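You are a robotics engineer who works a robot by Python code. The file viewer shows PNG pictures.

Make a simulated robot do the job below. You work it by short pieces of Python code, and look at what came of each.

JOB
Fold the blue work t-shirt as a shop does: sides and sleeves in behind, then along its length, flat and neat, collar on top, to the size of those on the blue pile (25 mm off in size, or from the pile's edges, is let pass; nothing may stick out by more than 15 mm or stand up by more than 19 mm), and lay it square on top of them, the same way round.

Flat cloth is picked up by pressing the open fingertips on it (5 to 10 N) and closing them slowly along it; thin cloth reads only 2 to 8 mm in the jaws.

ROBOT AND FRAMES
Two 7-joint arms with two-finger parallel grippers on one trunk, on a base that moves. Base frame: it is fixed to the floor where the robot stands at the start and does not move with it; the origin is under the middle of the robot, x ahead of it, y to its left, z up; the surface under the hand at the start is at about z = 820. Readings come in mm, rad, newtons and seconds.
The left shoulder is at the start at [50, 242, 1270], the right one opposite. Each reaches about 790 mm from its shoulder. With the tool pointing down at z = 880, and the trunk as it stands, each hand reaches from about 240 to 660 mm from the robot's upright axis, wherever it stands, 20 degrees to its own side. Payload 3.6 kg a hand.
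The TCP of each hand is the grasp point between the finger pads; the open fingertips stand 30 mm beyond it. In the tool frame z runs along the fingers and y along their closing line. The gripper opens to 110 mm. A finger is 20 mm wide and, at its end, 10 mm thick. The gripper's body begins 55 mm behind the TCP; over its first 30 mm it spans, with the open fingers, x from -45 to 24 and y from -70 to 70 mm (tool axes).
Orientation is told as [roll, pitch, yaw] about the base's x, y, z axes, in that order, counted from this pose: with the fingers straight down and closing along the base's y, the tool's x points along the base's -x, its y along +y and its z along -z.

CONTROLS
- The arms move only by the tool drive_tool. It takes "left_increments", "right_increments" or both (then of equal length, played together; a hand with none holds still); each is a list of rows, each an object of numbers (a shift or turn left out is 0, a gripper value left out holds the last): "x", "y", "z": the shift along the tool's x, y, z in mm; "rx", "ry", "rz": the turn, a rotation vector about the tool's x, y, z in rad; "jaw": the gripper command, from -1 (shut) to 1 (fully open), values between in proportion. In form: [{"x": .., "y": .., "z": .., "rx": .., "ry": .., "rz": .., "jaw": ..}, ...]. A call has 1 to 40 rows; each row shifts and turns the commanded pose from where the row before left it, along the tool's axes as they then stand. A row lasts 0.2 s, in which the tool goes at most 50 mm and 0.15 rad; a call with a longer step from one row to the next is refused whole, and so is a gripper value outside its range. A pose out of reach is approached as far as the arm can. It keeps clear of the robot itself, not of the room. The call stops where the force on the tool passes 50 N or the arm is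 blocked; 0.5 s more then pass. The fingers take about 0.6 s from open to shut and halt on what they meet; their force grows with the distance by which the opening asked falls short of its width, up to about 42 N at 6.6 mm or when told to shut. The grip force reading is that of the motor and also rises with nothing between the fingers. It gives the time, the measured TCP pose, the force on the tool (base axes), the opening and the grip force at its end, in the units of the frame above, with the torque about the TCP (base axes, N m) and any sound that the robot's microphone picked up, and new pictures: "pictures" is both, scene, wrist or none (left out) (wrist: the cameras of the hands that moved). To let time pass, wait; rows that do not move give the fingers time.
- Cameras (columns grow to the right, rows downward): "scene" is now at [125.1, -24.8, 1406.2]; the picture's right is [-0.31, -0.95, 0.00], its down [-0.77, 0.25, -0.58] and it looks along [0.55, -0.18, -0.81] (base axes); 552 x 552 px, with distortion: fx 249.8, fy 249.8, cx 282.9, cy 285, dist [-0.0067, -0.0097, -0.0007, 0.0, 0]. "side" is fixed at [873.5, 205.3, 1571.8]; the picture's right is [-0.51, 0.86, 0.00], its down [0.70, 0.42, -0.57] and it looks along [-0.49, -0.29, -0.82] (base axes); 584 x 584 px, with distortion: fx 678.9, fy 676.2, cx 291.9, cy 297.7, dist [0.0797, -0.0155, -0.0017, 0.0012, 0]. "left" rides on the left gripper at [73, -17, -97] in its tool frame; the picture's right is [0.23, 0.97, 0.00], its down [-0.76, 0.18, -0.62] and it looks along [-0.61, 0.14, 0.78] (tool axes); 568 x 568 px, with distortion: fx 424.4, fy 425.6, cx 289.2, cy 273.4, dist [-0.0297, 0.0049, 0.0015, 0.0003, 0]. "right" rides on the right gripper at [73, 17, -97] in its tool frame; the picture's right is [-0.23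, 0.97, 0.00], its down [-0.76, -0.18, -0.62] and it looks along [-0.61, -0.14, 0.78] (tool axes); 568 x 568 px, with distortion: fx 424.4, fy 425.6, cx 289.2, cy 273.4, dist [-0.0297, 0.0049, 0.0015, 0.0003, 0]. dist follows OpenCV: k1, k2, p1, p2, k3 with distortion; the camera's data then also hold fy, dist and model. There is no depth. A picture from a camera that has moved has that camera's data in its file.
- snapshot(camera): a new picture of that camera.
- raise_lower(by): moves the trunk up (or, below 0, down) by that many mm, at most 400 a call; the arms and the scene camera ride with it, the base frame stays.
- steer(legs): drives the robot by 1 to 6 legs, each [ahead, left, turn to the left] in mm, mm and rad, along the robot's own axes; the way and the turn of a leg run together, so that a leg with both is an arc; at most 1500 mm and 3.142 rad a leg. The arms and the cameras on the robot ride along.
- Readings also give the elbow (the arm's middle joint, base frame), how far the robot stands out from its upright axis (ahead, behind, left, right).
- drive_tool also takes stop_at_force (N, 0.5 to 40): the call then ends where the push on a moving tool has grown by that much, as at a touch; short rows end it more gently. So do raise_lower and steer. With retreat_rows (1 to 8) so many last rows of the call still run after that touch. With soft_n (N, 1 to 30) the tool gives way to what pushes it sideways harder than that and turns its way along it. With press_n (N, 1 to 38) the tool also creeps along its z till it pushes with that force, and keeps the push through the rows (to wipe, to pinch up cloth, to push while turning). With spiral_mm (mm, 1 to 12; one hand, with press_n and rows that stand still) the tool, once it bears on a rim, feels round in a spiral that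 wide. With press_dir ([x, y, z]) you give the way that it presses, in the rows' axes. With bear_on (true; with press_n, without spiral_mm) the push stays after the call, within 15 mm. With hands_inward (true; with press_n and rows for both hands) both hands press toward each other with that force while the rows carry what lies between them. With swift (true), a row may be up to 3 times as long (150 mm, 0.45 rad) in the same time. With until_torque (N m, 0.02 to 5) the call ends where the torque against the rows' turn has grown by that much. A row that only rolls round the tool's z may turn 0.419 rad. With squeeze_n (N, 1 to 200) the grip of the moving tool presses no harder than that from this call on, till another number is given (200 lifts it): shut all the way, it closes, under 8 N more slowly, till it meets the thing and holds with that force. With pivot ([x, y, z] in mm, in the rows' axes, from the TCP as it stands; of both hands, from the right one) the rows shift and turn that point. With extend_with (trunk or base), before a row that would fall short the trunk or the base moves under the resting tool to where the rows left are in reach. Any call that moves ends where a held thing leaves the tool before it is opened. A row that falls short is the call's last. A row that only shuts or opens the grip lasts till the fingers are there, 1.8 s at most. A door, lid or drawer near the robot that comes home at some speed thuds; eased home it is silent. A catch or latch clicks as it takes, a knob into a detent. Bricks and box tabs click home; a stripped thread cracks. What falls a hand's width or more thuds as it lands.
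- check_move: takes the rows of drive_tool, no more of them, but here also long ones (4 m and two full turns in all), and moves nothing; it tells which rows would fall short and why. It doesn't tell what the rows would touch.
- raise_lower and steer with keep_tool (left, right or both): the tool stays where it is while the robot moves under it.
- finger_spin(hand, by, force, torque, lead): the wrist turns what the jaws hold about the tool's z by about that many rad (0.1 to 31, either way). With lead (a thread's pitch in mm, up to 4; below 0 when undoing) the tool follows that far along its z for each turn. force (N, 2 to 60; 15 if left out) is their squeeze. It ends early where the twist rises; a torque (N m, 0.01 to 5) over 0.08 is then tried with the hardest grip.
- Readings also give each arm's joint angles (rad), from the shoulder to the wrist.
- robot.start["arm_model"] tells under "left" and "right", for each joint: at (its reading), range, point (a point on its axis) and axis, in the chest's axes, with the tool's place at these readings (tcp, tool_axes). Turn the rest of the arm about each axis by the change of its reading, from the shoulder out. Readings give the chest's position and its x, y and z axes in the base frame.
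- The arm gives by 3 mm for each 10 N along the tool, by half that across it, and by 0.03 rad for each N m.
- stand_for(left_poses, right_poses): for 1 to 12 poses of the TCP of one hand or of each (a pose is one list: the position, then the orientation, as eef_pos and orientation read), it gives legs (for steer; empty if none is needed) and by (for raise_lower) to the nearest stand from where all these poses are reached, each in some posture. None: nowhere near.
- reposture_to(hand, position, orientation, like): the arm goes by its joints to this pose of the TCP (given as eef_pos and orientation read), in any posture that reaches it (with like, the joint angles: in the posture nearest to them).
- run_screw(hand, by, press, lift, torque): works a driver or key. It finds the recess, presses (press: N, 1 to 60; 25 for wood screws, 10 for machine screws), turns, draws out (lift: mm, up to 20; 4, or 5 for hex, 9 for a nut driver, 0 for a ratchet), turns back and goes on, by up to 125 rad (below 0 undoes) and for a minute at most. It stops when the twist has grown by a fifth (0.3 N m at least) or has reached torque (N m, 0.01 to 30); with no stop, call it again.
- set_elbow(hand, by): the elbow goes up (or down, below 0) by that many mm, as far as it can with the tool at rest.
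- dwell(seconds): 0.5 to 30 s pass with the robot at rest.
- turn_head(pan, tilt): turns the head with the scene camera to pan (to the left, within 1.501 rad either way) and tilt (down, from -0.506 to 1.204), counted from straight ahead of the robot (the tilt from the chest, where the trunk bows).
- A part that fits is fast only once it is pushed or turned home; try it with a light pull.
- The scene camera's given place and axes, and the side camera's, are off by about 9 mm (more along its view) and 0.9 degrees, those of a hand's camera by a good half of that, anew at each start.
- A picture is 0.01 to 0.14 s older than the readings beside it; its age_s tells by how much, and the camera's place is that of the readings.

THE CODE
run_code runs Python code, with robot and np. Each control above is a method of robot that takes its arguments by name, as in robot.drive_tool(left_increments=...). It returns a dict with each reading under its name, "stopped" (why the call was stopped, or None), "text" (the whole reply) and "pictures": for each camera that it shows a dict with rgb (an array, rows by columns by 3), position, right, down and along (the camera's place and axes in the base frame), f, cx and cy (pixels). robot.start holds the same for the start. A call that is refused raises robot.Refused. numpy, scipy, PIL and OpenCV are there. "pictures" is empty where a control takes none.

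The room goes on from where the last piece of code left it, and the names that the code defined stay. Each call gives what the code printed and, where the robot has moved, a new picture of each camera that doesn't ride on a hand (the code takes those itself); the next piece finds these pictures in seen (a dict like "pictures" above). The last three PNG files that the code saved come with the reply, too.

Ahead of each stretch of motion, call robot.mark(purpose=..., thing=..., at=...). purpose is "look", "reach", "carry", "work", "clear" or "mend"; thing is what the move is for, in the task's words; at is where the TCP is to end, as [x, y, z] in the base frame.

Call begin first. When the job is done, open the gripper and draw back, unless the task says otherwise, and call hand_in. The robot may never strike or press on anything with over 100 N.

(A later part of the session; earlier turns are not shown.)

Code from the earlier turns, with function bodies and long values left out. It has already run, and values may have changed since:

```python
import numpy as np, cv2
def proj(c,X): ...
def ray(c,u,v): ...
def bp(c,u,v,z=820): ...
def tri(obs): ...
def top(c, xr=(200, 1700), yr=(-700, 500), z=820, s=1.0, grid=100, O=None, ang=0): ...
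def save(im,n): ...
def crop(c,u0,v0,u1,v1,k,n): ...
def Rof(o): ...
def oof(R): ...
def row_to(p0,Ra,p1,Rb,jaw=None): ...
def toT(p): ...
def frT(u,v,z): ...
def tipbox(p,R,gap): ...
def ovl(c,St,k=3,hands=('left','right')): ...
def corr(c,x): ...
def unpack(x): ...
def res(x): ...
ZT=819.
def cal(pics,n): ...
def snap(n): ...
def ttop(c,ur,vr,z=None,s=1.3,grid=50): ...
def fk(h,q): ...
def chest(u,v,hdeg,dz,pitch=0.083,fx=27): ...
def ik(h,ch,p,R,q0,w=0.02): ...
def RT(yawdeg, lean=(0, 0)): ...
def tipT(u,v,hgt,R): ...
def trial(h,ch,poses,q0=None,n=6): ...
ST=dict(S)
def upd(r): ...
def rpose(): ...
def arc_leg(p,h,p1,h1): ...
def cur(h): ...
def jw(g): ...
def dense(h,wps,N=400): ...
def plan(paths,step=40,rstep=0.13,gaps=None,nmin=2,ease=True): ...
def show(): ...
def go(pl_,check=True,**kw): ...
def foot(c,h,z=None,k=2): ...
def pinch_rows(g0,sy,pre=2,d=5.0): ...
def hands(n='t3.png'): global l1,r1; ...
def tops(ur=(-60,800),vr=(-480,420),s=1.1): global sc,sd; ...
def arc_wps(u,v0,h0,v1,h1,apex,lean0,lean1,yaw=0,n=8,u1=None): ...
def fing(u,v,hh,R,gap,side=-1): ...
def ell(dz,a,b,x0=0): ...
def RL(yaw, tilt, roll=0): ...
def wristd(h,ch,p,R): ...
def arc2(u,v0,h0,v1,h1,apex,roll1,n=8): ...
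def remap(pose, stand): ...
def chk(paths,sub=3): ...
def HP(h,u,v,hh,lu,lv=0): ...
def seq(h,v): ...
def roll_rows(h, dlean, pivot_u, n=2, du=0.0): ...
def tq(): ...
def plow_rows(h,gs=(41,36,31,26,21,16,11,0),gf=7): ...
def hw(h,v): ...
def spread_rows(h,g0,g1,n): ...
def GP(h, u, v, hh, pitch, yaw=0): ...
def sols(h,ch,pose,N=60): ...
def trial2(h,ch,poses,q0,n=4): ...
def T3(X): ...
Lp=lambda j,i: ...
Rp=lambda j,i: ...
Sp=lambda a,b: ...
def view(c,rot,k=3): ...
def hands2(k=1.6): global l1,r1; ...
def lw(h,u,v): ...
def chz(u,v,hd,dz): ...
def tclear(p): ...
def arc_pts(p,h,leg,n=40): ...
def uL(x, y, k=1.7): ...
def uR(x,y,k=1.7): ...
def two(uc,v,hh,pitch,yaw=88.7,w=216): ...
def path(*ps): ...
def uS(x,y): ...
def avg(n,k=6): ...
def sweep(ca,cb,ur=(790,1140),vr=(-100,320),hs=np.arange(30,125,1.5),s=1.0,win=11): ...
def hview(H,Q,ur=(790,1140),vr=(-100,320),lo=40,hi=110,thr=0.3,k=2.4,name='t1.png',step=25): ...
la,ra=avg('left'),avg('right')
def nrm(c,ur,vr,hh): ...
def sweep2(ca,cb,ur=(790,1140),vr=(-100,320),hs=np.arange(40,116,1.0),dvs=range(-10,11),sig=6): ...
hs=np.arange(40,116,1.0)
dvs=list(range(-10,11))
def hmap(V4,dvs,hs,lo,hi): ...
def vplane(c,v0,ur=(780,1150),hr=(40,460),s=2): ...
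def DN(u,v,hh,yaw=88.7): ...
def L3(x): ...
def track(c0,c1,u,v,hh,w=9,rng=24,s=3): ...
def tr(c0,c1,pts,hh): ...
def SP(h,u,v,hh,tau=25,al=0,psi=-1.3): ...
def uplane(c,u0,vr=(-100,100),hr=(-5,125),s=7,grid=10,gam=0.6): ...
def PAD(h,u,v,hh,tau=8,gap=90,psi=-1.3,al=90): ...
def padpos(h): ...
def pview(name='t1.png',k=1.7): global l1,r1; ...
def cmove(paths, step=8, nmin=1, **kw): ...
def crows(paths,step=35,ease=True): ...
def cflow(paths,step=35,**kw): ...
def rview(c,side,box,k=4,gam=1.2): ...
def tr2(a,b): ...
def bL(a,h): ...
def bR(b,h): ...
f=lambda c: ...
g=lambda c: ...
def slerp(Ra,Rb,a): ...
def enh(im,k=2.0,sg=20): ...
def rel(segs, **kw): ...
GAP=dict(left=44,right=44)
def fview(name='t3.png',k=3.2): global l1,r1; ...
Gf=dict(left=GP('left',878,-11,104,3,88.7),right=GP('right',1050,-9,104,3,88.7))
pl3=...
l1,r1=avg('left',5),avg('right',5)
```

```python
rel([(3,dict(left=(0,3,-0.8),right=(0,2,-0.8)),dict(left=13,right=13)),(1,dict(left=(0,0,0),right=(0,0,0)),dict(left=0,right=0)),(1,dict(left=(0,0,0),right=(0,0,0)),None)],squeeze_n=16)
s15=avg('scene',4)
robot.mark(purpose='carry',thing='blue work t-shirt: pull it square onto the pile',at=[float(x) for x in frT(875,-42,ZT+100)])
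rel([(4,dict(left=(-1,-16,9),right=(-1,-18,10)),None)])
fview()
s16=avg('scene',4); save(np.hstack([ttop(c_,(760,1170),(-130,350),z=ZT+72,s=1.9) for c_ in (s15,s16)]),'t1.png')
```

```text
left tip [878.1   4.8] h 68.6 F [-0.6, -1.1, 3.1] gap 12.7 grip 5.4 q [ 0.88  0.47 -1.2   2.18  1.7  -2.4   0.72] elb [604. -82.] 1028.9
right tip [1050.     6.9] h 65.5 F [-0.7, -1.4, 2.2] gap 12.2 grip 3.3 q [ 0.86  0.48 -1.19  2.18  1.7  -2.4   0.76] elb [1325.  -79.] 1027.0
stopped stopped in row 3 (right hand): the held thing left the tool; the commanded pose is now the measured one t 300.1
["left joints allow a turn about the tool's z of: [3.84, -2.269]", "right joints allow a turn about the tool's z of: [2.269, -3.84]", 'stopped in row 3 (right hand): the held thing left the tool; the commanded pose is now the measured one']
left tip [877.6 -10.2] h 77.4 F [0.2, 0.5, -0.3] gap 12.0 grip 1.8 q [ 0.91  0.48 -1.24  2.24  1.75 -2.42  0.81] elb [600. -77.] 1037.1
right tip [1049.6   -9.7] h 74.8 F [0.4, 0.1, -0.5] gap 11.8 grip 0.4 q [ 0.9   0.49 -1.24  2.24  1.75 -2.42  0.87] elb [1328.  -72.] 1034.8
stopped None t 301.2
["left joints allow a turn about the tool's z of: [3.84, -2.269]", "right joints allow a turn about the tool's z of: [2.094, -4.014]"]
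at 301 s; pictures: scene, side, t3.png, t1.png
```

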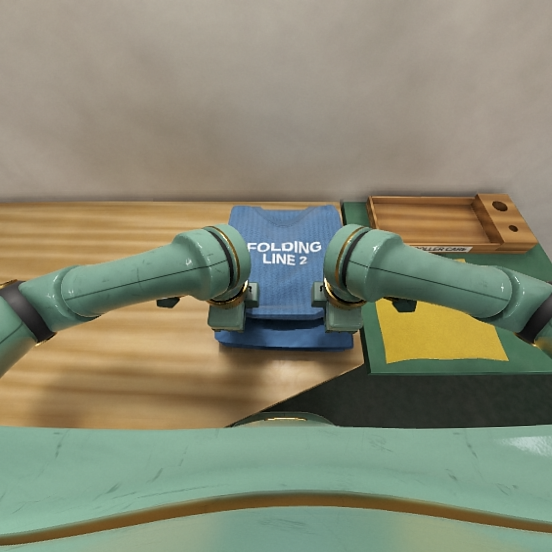

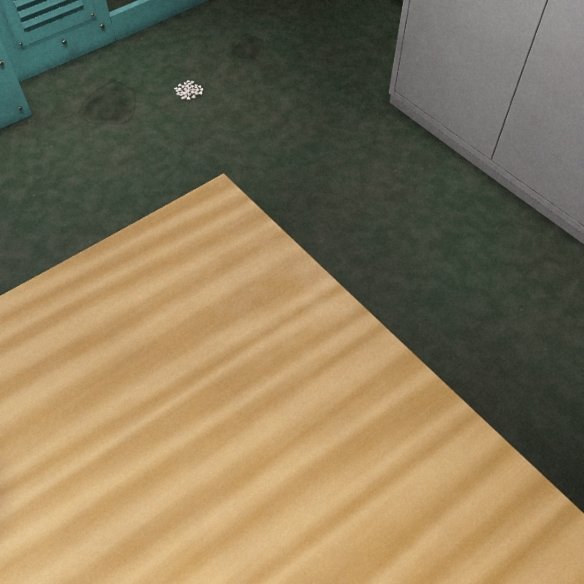

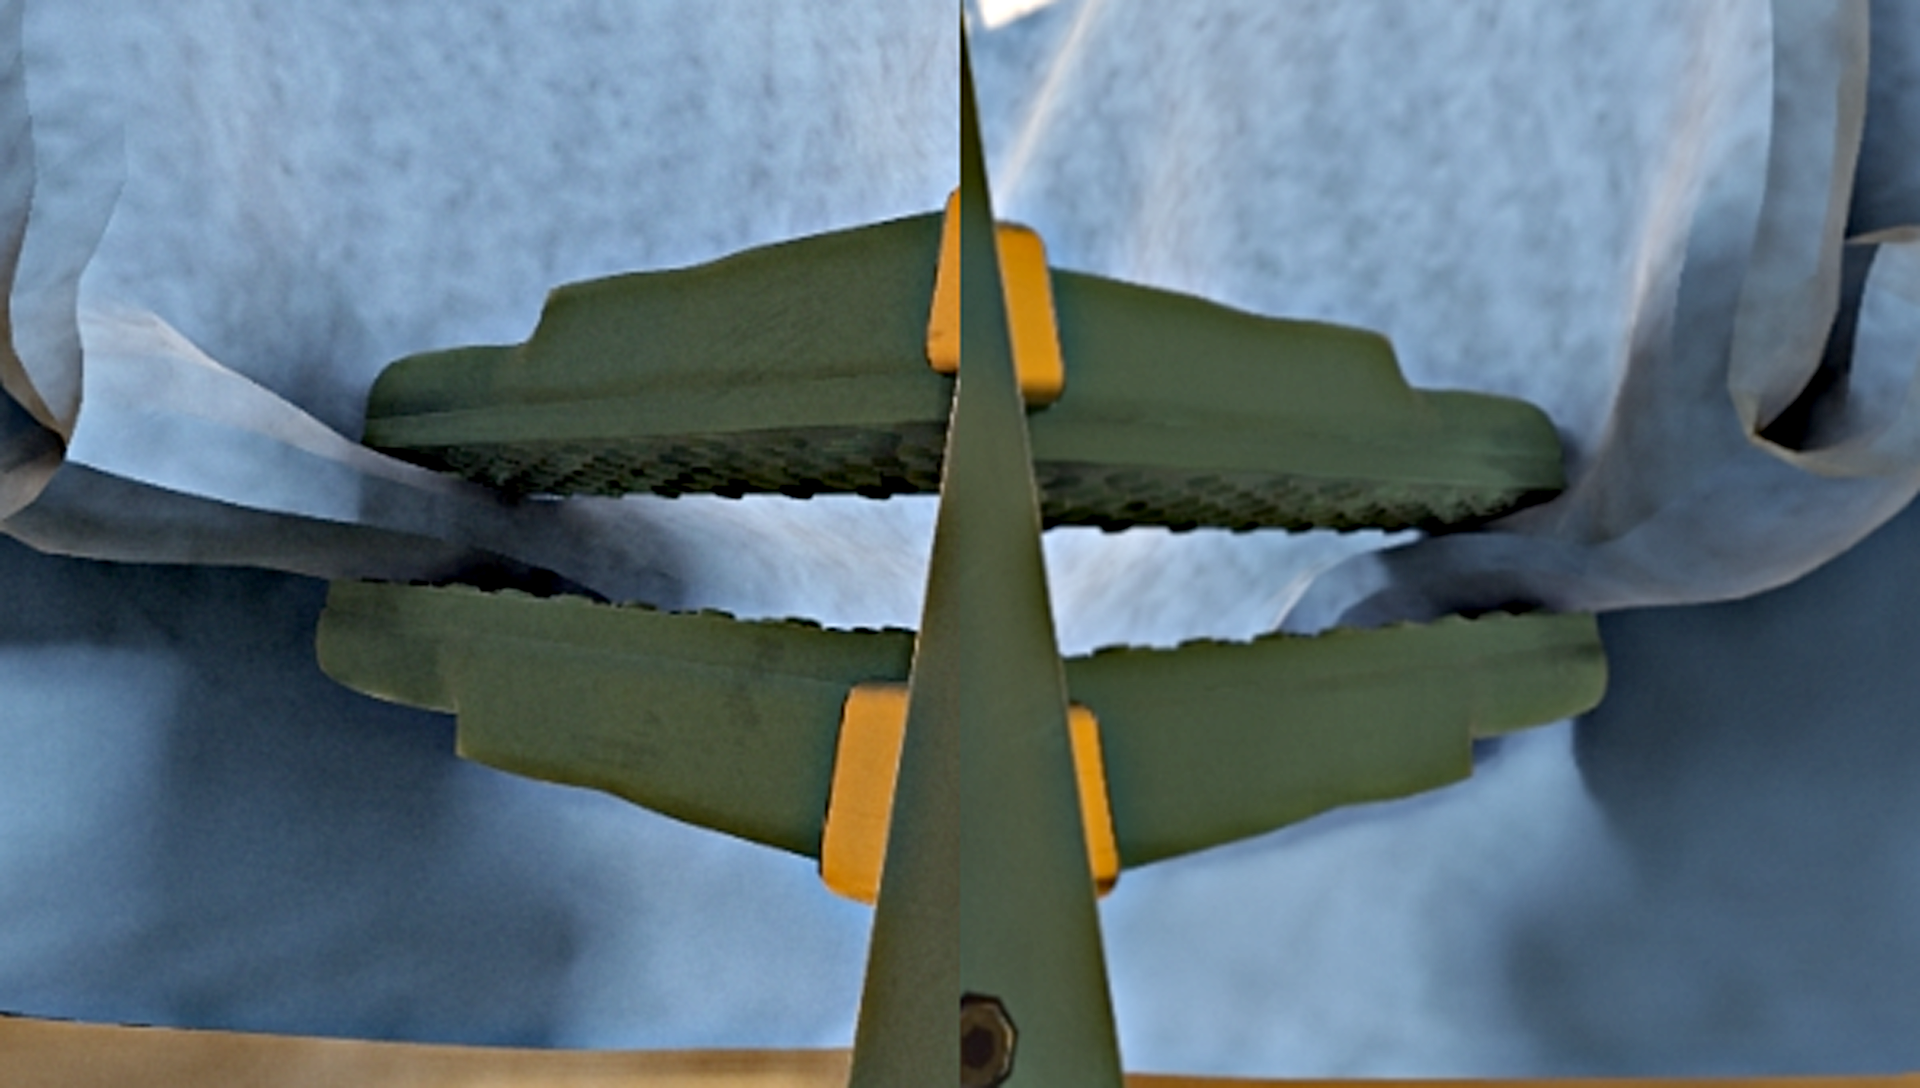

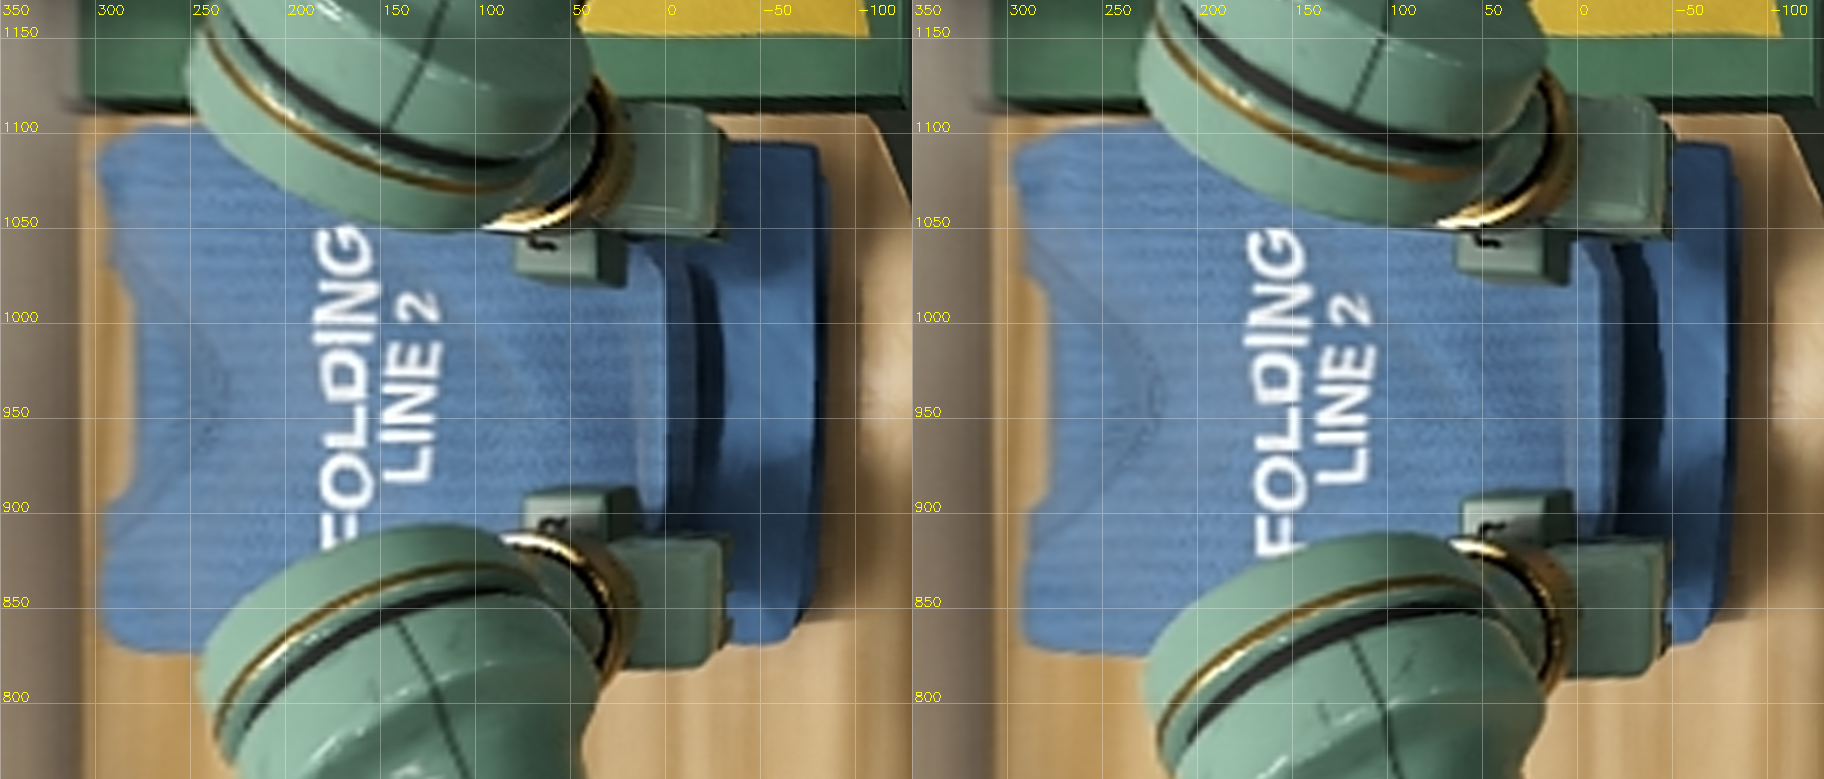

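```python
r_=rel([(1,dict(left=(0,0,0),right=(0,0,0)),dict(left=0,right=0)),(1,dict(left=(0,0,0),right=(0,0,0)),None)])
if r_['stopped'] is None and max(ST['left_finger_gap'],ST['right_finger_gap'])<11:
    rel([(6,dict(left=(-2,-27,-2),right=(-2,-30,-2)),None)])
fview()
s17=avg('scene',4); save(np.hstack([ttop(c_,(760,1170),(-130,350),z=ZT+72,s=1.9) for c_ in (s16,s17)]),'t1.png')
```

```text
left tip [876.7  -9.7] h 76.8 F [-0.2, 0.4, 0.6] gap 7.4 grip 21.5 q [ 0.91  0.49 -1.24  2.24  1.74 -2.41  0.81] elb [599. -78.] 1037.0
right tip [1049.5   -9.6] h 75.6 F [0.6, 0.9, 0.7] gap 4.3 grip 37.5 q [ 0.9   0.49 -1.24  2.25  1.75 -2.42  0.87] elb [1327.  -71.] 1036.1
stopped None t 302.2
["left joints allow a turn about the tool's z of: [3.84, -2.269]", "right joints allow a turn about the tool's z of: [2.094, -4.014]"]
left tip [875.1 -37.4] h 75.2 F [0.1, 1.1, 0.8] gap 7.7 grip 21.6 q [ 0.91  0.5  -1.31  2.33  1.74 -2.42  0.9 ] elb [595. -80.] 1037.0
right tip [1047.2  -39.6] h 73.7 F [0.6, 1.4, 0.9] gap 5.3 grip 17.8 q [ 0.9   0.49 -1.31  2.32  1.76 -2.45  0.99] elb [1327.  -74.] 1034.0
stopped None t 303.9
["left joints allow a turn about the tool's z of: [4.014, -2.094]", "right joints allow a turn about the tool's z of: [1.92, -4.014]"]
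at 304 s; pictures: scene, side, t3.png, t1.png
```

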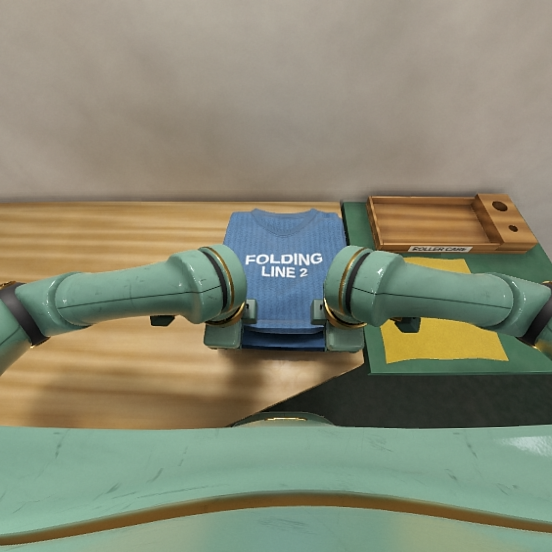

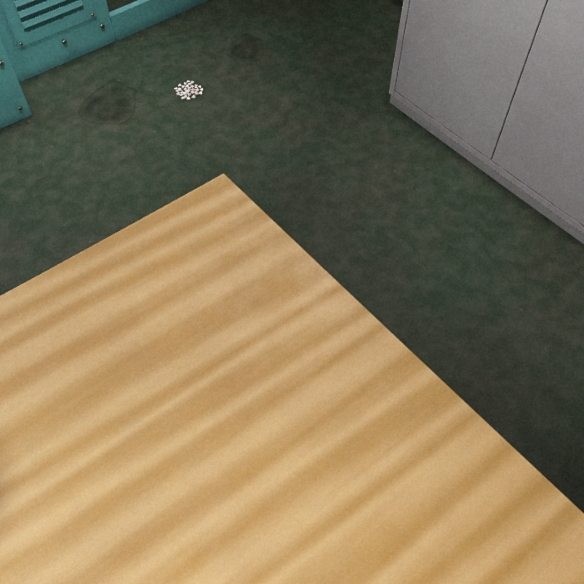

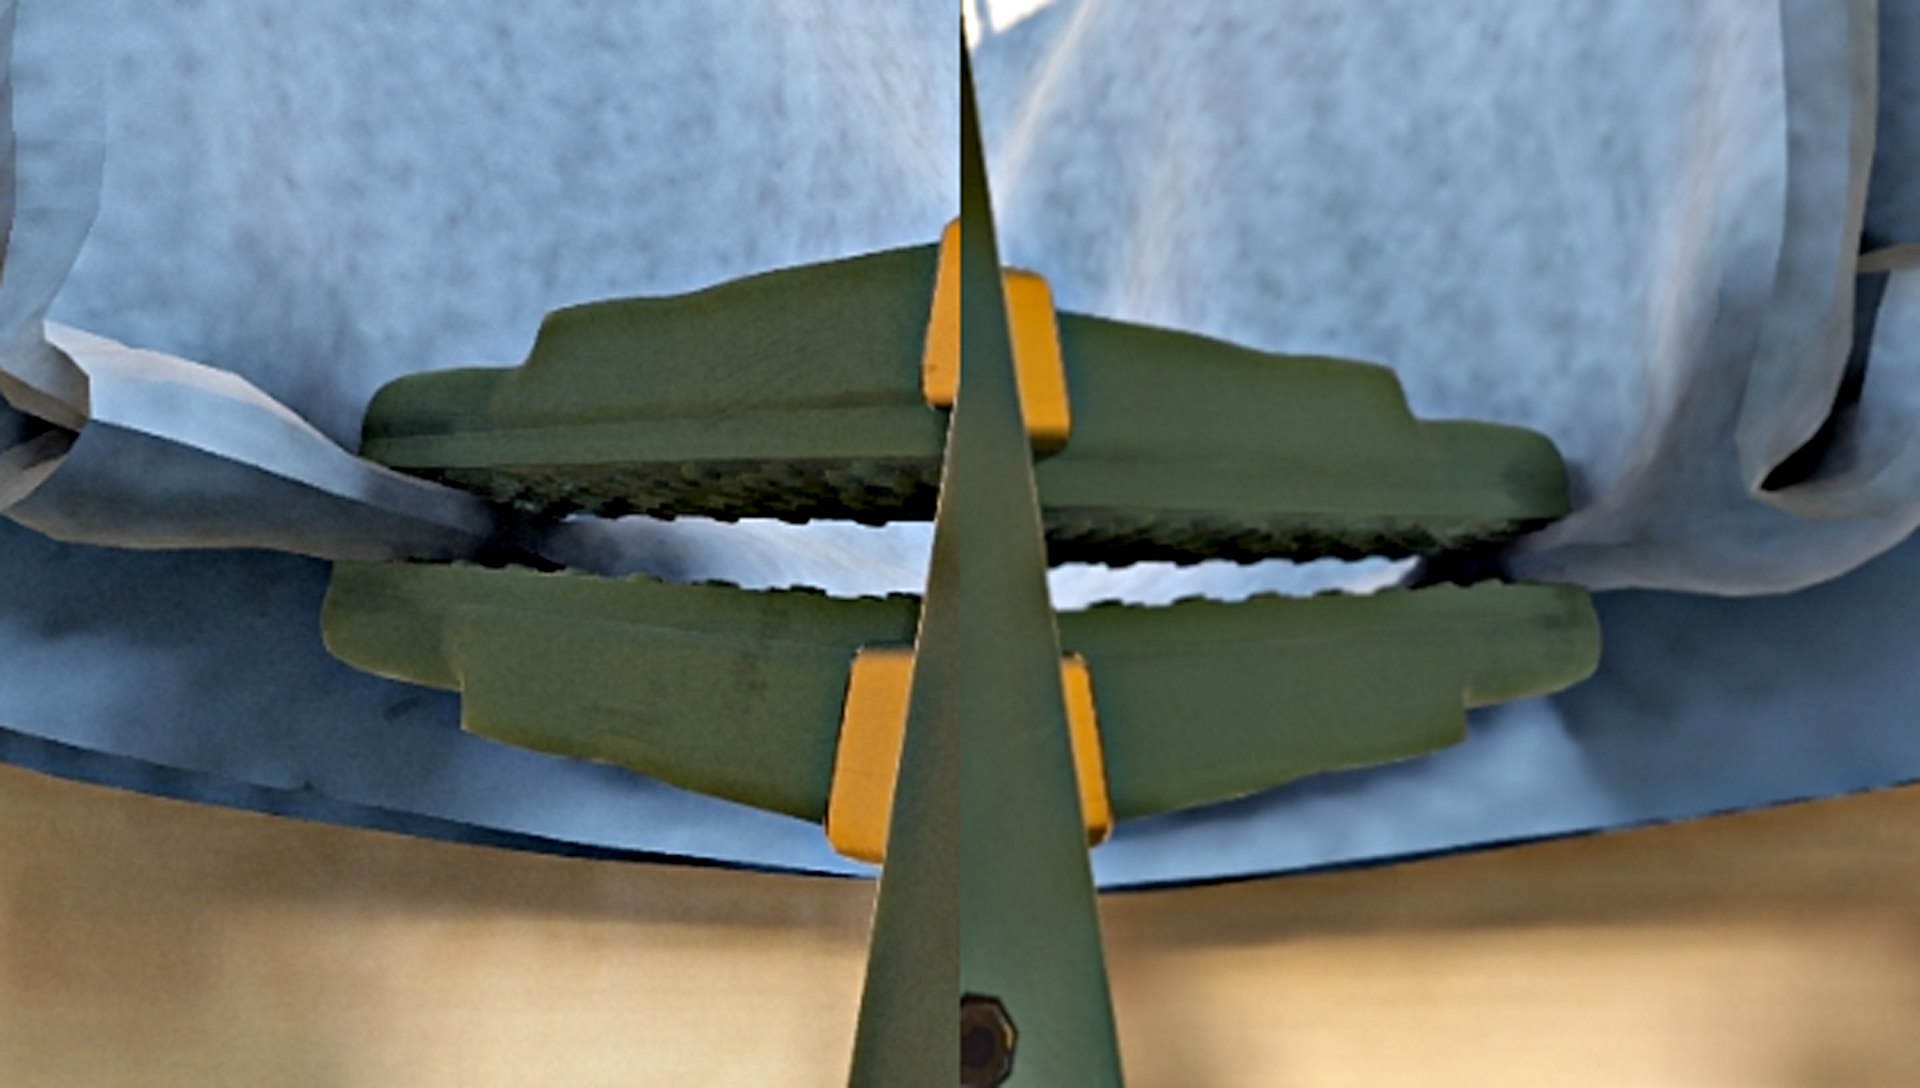

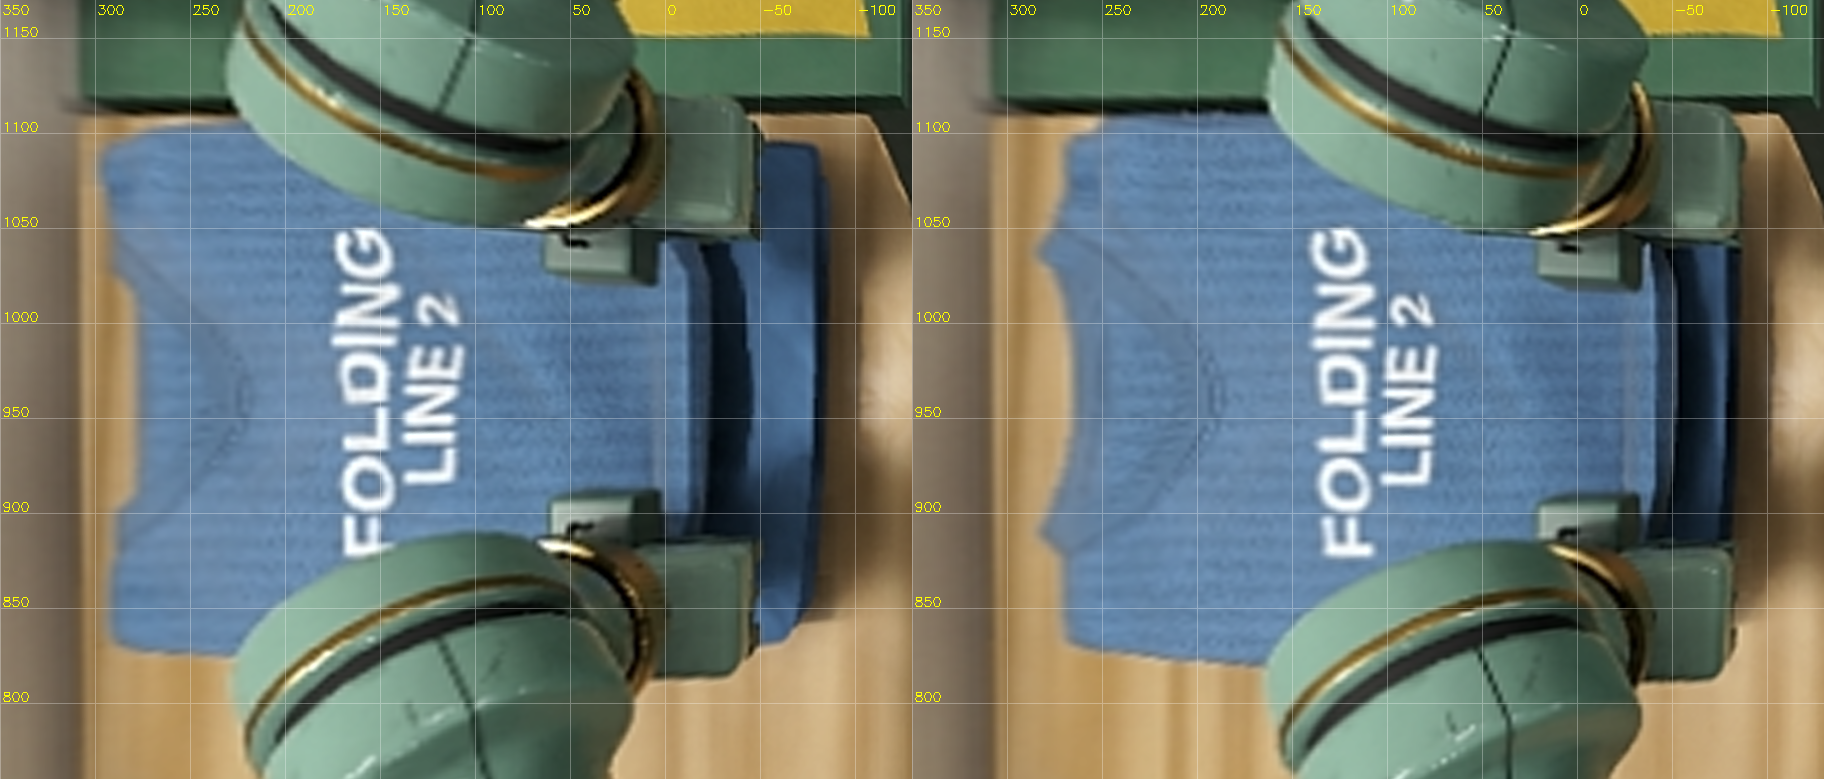

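```python
GAP.update(left=7,right=5)
rel([(2,dict(left=(0,-3,-6),right=(0,-3,-7.5)),None),(1,dict(left=(0,-4,-0.5),right=(0,-5,-0.7)),dict(left=16,right=16)),(4,dict(left=(0,-15,-2),right=(0,-15,-2)),dict(left=46,right=46))])
fview()
s18=avg('scene',4); save(np.hstack([ttop(c_,(760,1170),(-130,350),z=ZT+72,s=1.9) for c_ in (s17,s18)]),'t1.png')
```

```text
left tip [875.3 -58.7] h 67.0 F [0.1, 1.4, 1.5] gap 45.8 grip 0.6 q [ 0.87  0.51 -1.35  2.37  1.7  -2.45  0.96] elb [595. -89.] 1028.0
right tip [1047.1  -62.9] h 62.7 F [0.5, 0.5, 0.6] gap 45.6 grip 0.4 q [ 0.87  0.5  -1.37  2.37  1.7  -2.45  1.04] elb [1328.  -81.] 1025.9
stopped None t 305.6
["left joints allow a turn about the tool's z of: [4.014, -2.094]", "right joints allow a turn about the tool's z of: [1.92, -4.189]"]
at 306 s; pictures: scene, side, t3.png, t1.png
```

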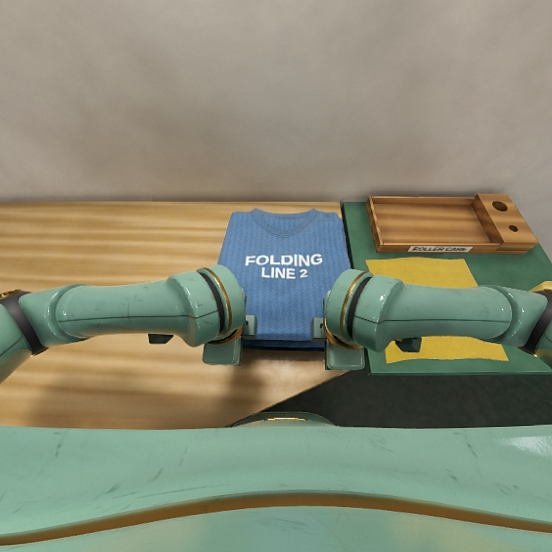

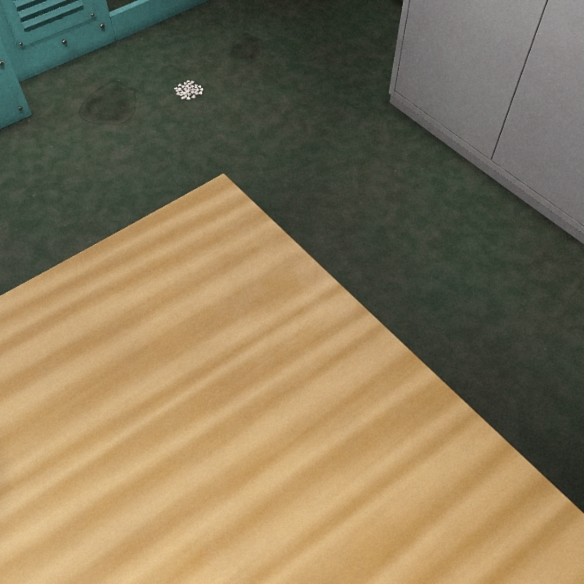

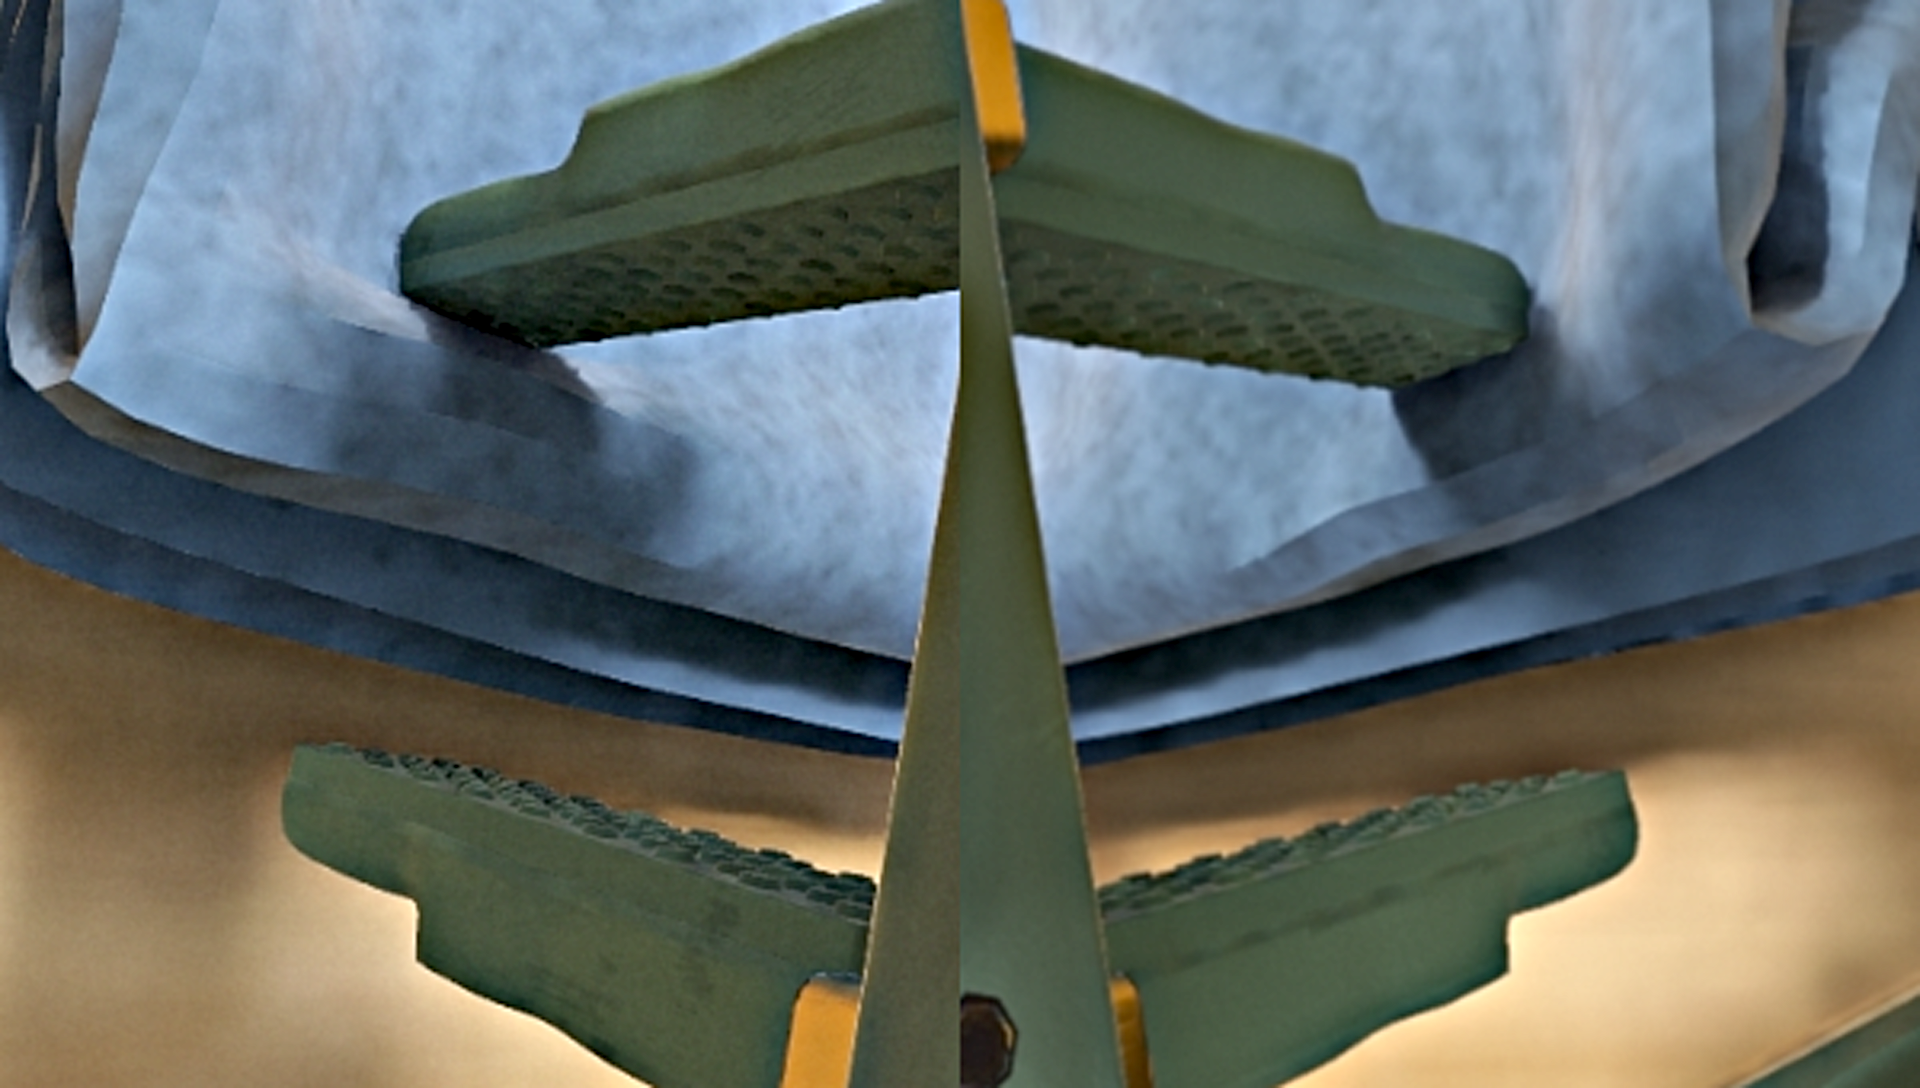

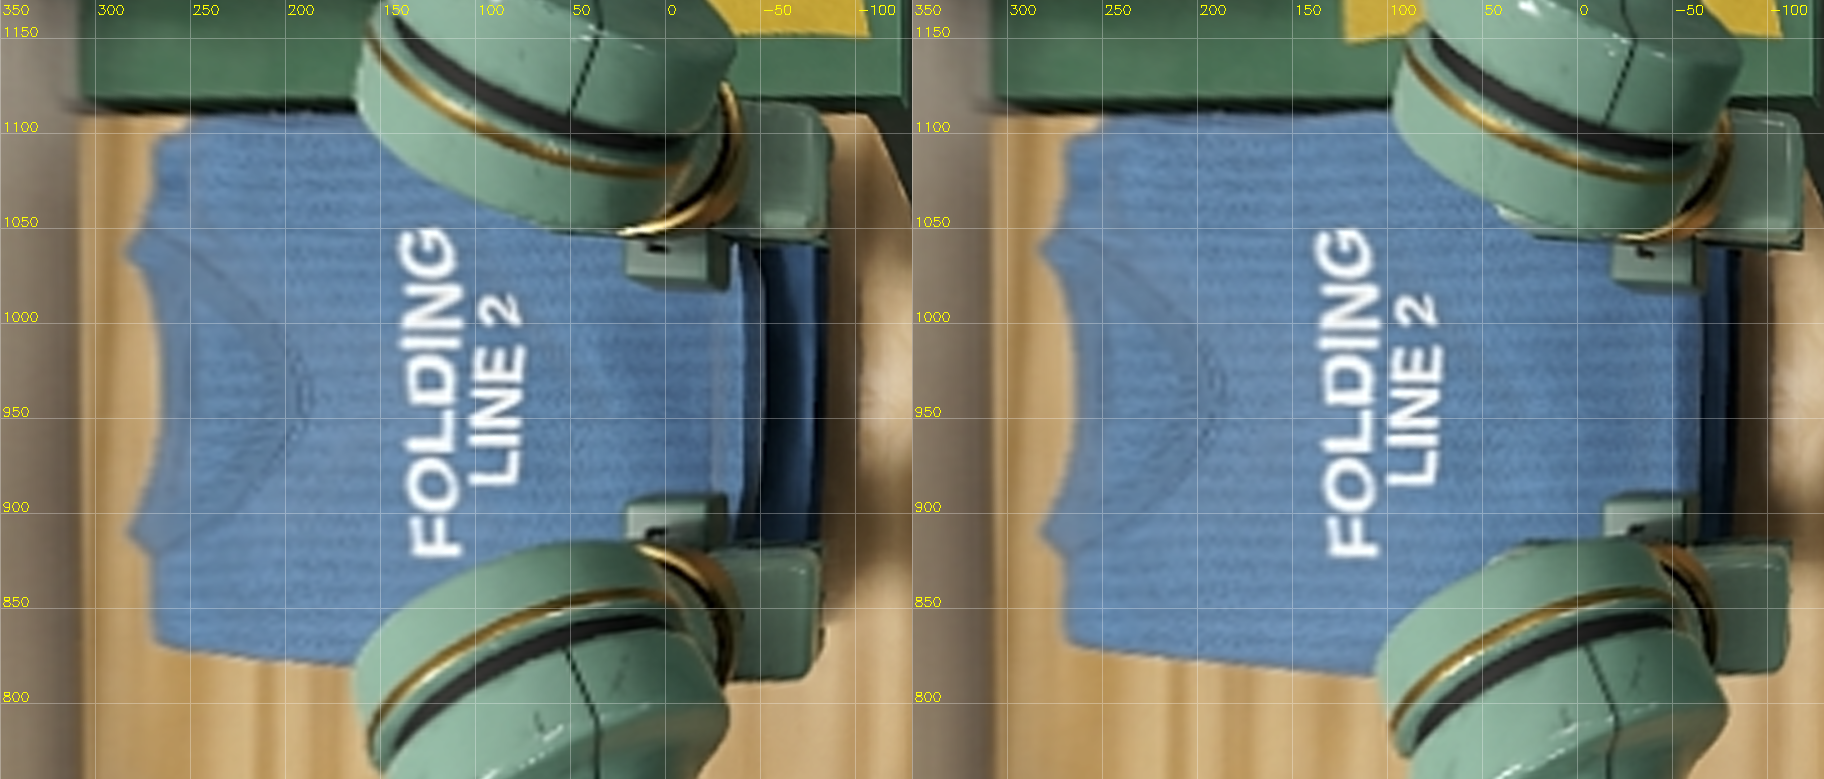

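```python
robot.mark(purpose='clear',thing='blue work t-shirt',at=[float(x) for x in frT(843,80,ZT+300)])
P_=dict(left=[GP('left',875,-60,120,7,88.7),two(968.5,80,270,0,w=250)['left']],right=[GP('right',1047,-64,118,7,88.7),two(968.5,80,270,0,w=250)['right']])
go(plan(P_,step=35,gaps=dict(left=110,right=110)),squeeze_n=200); GAP.update(left=110,right=110)
la0,ra0=la,ra
la,ra=avg('left',8),avg('right',8)
print(hs[:3],hs[-3:],dvs)
save(np.hstack([np.rot90(cv2.resize(np.clip((c_['rgb']/255.)**0.7*255,0,255).astype(np.uint8),None,fx=1.7,fy=1.7,interpolation=cv2.INTER_CUBIC),k_) for c_,k_ in ((la,1),(ra,-1))]).copy(),'t3.png')
```

```text
left tip [843.5  83.3] h 268.5 F [-0.5, -0.2, -0.4] gap 109.7 grip 0.0 q [ 1.6   0.54 -1.22  1.89  2.52 -2.41  0.65] elb [584. -10.] 1219.0
right tip [1094.3   76.9] h 270.2 F [0.0, 0.0, -0.2] gap 109.9 grip 0.0 q [ 1.63  0.6  -1.25  1.94  2.52 -2.36  0.69] elb [1357.  -10.] 1227.3
stopped None t 308.3
["left joints allow a turn about the tool's z of: [4.014, -3.491]", "right joints allow a turn about the tool's z of: [3.316, -4.014]"]
[40. 41. 42.] [113. 114. 115.] [-10, -9, -8, -7, -6, -5, -4, -3, -2, -1, 0, 1, 2, 3, 4, 5, 6, 7, 8, 9, 10]
at 308 s; pictures: scene, side, t3.png
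```

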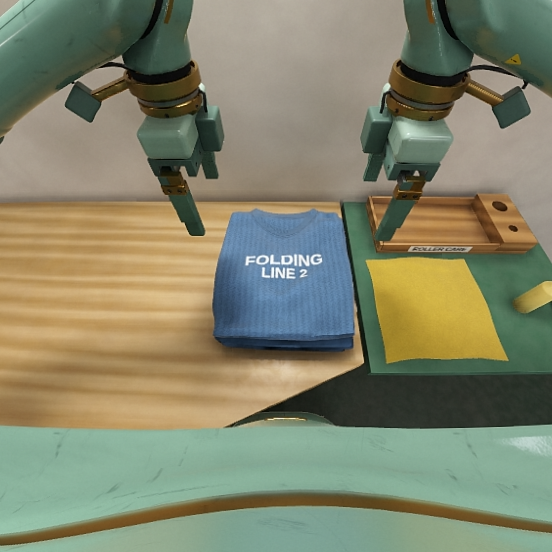

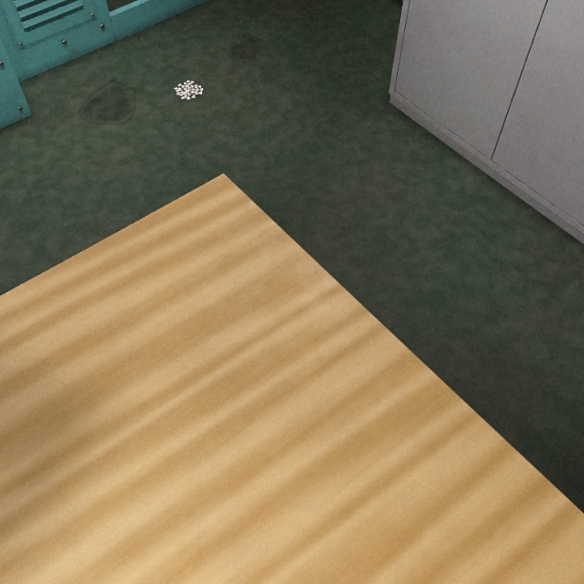

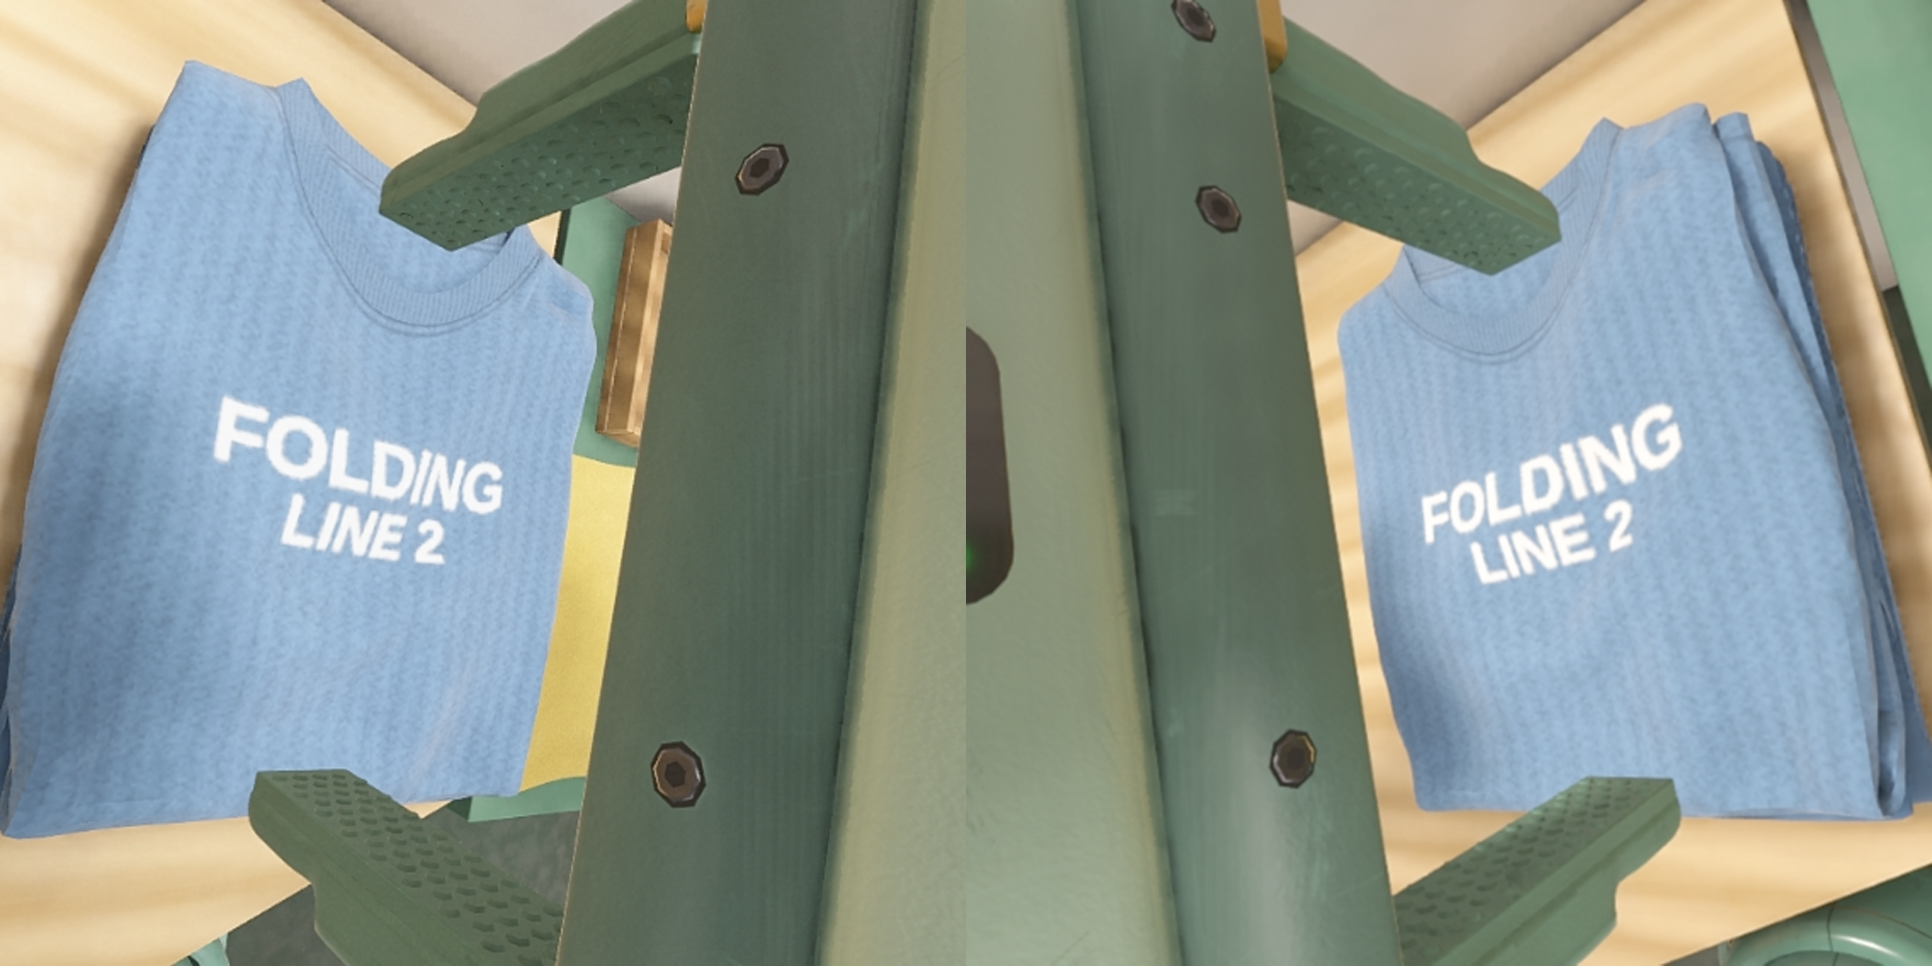

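```python
V4=sweep2(la,ra,hs=hs,dvs=dvs)
print([ (d,round(float(V4[:,j,80:260,100:340].astype(np.float32).max(0).mean()),3)) for j,d in enumerate(dvs)])
H,Q=hmap(V4,dvs,hs,4,8); hview(H,Q)
s19=avg('scene',6)
save(np.hstack([ttop(c_,(790,1140),(-110,320),z=ZT+74,s=1.5) for c_ in (la,ra,s19)]),'t2.png')
```

```text
[(-10, 0.434), (-9, 0.445), (-8, 0.457), (-7, 0.459), (-6, 0.451), (-5, 0.443), (-4, 0.443), (-3, 0.454), (-2, 0.462), (-1, 0.457), (0, 0.453), (1, 0.466), (2, 0.5), (3, 0.555), (4, 0.603), (5, 0.623), (6, 0.588), (7, 0.516), (8, 0.484), (9, 0.474), (10, 0.463)]
at 308 s; pictures: t1.png, t2.png
```

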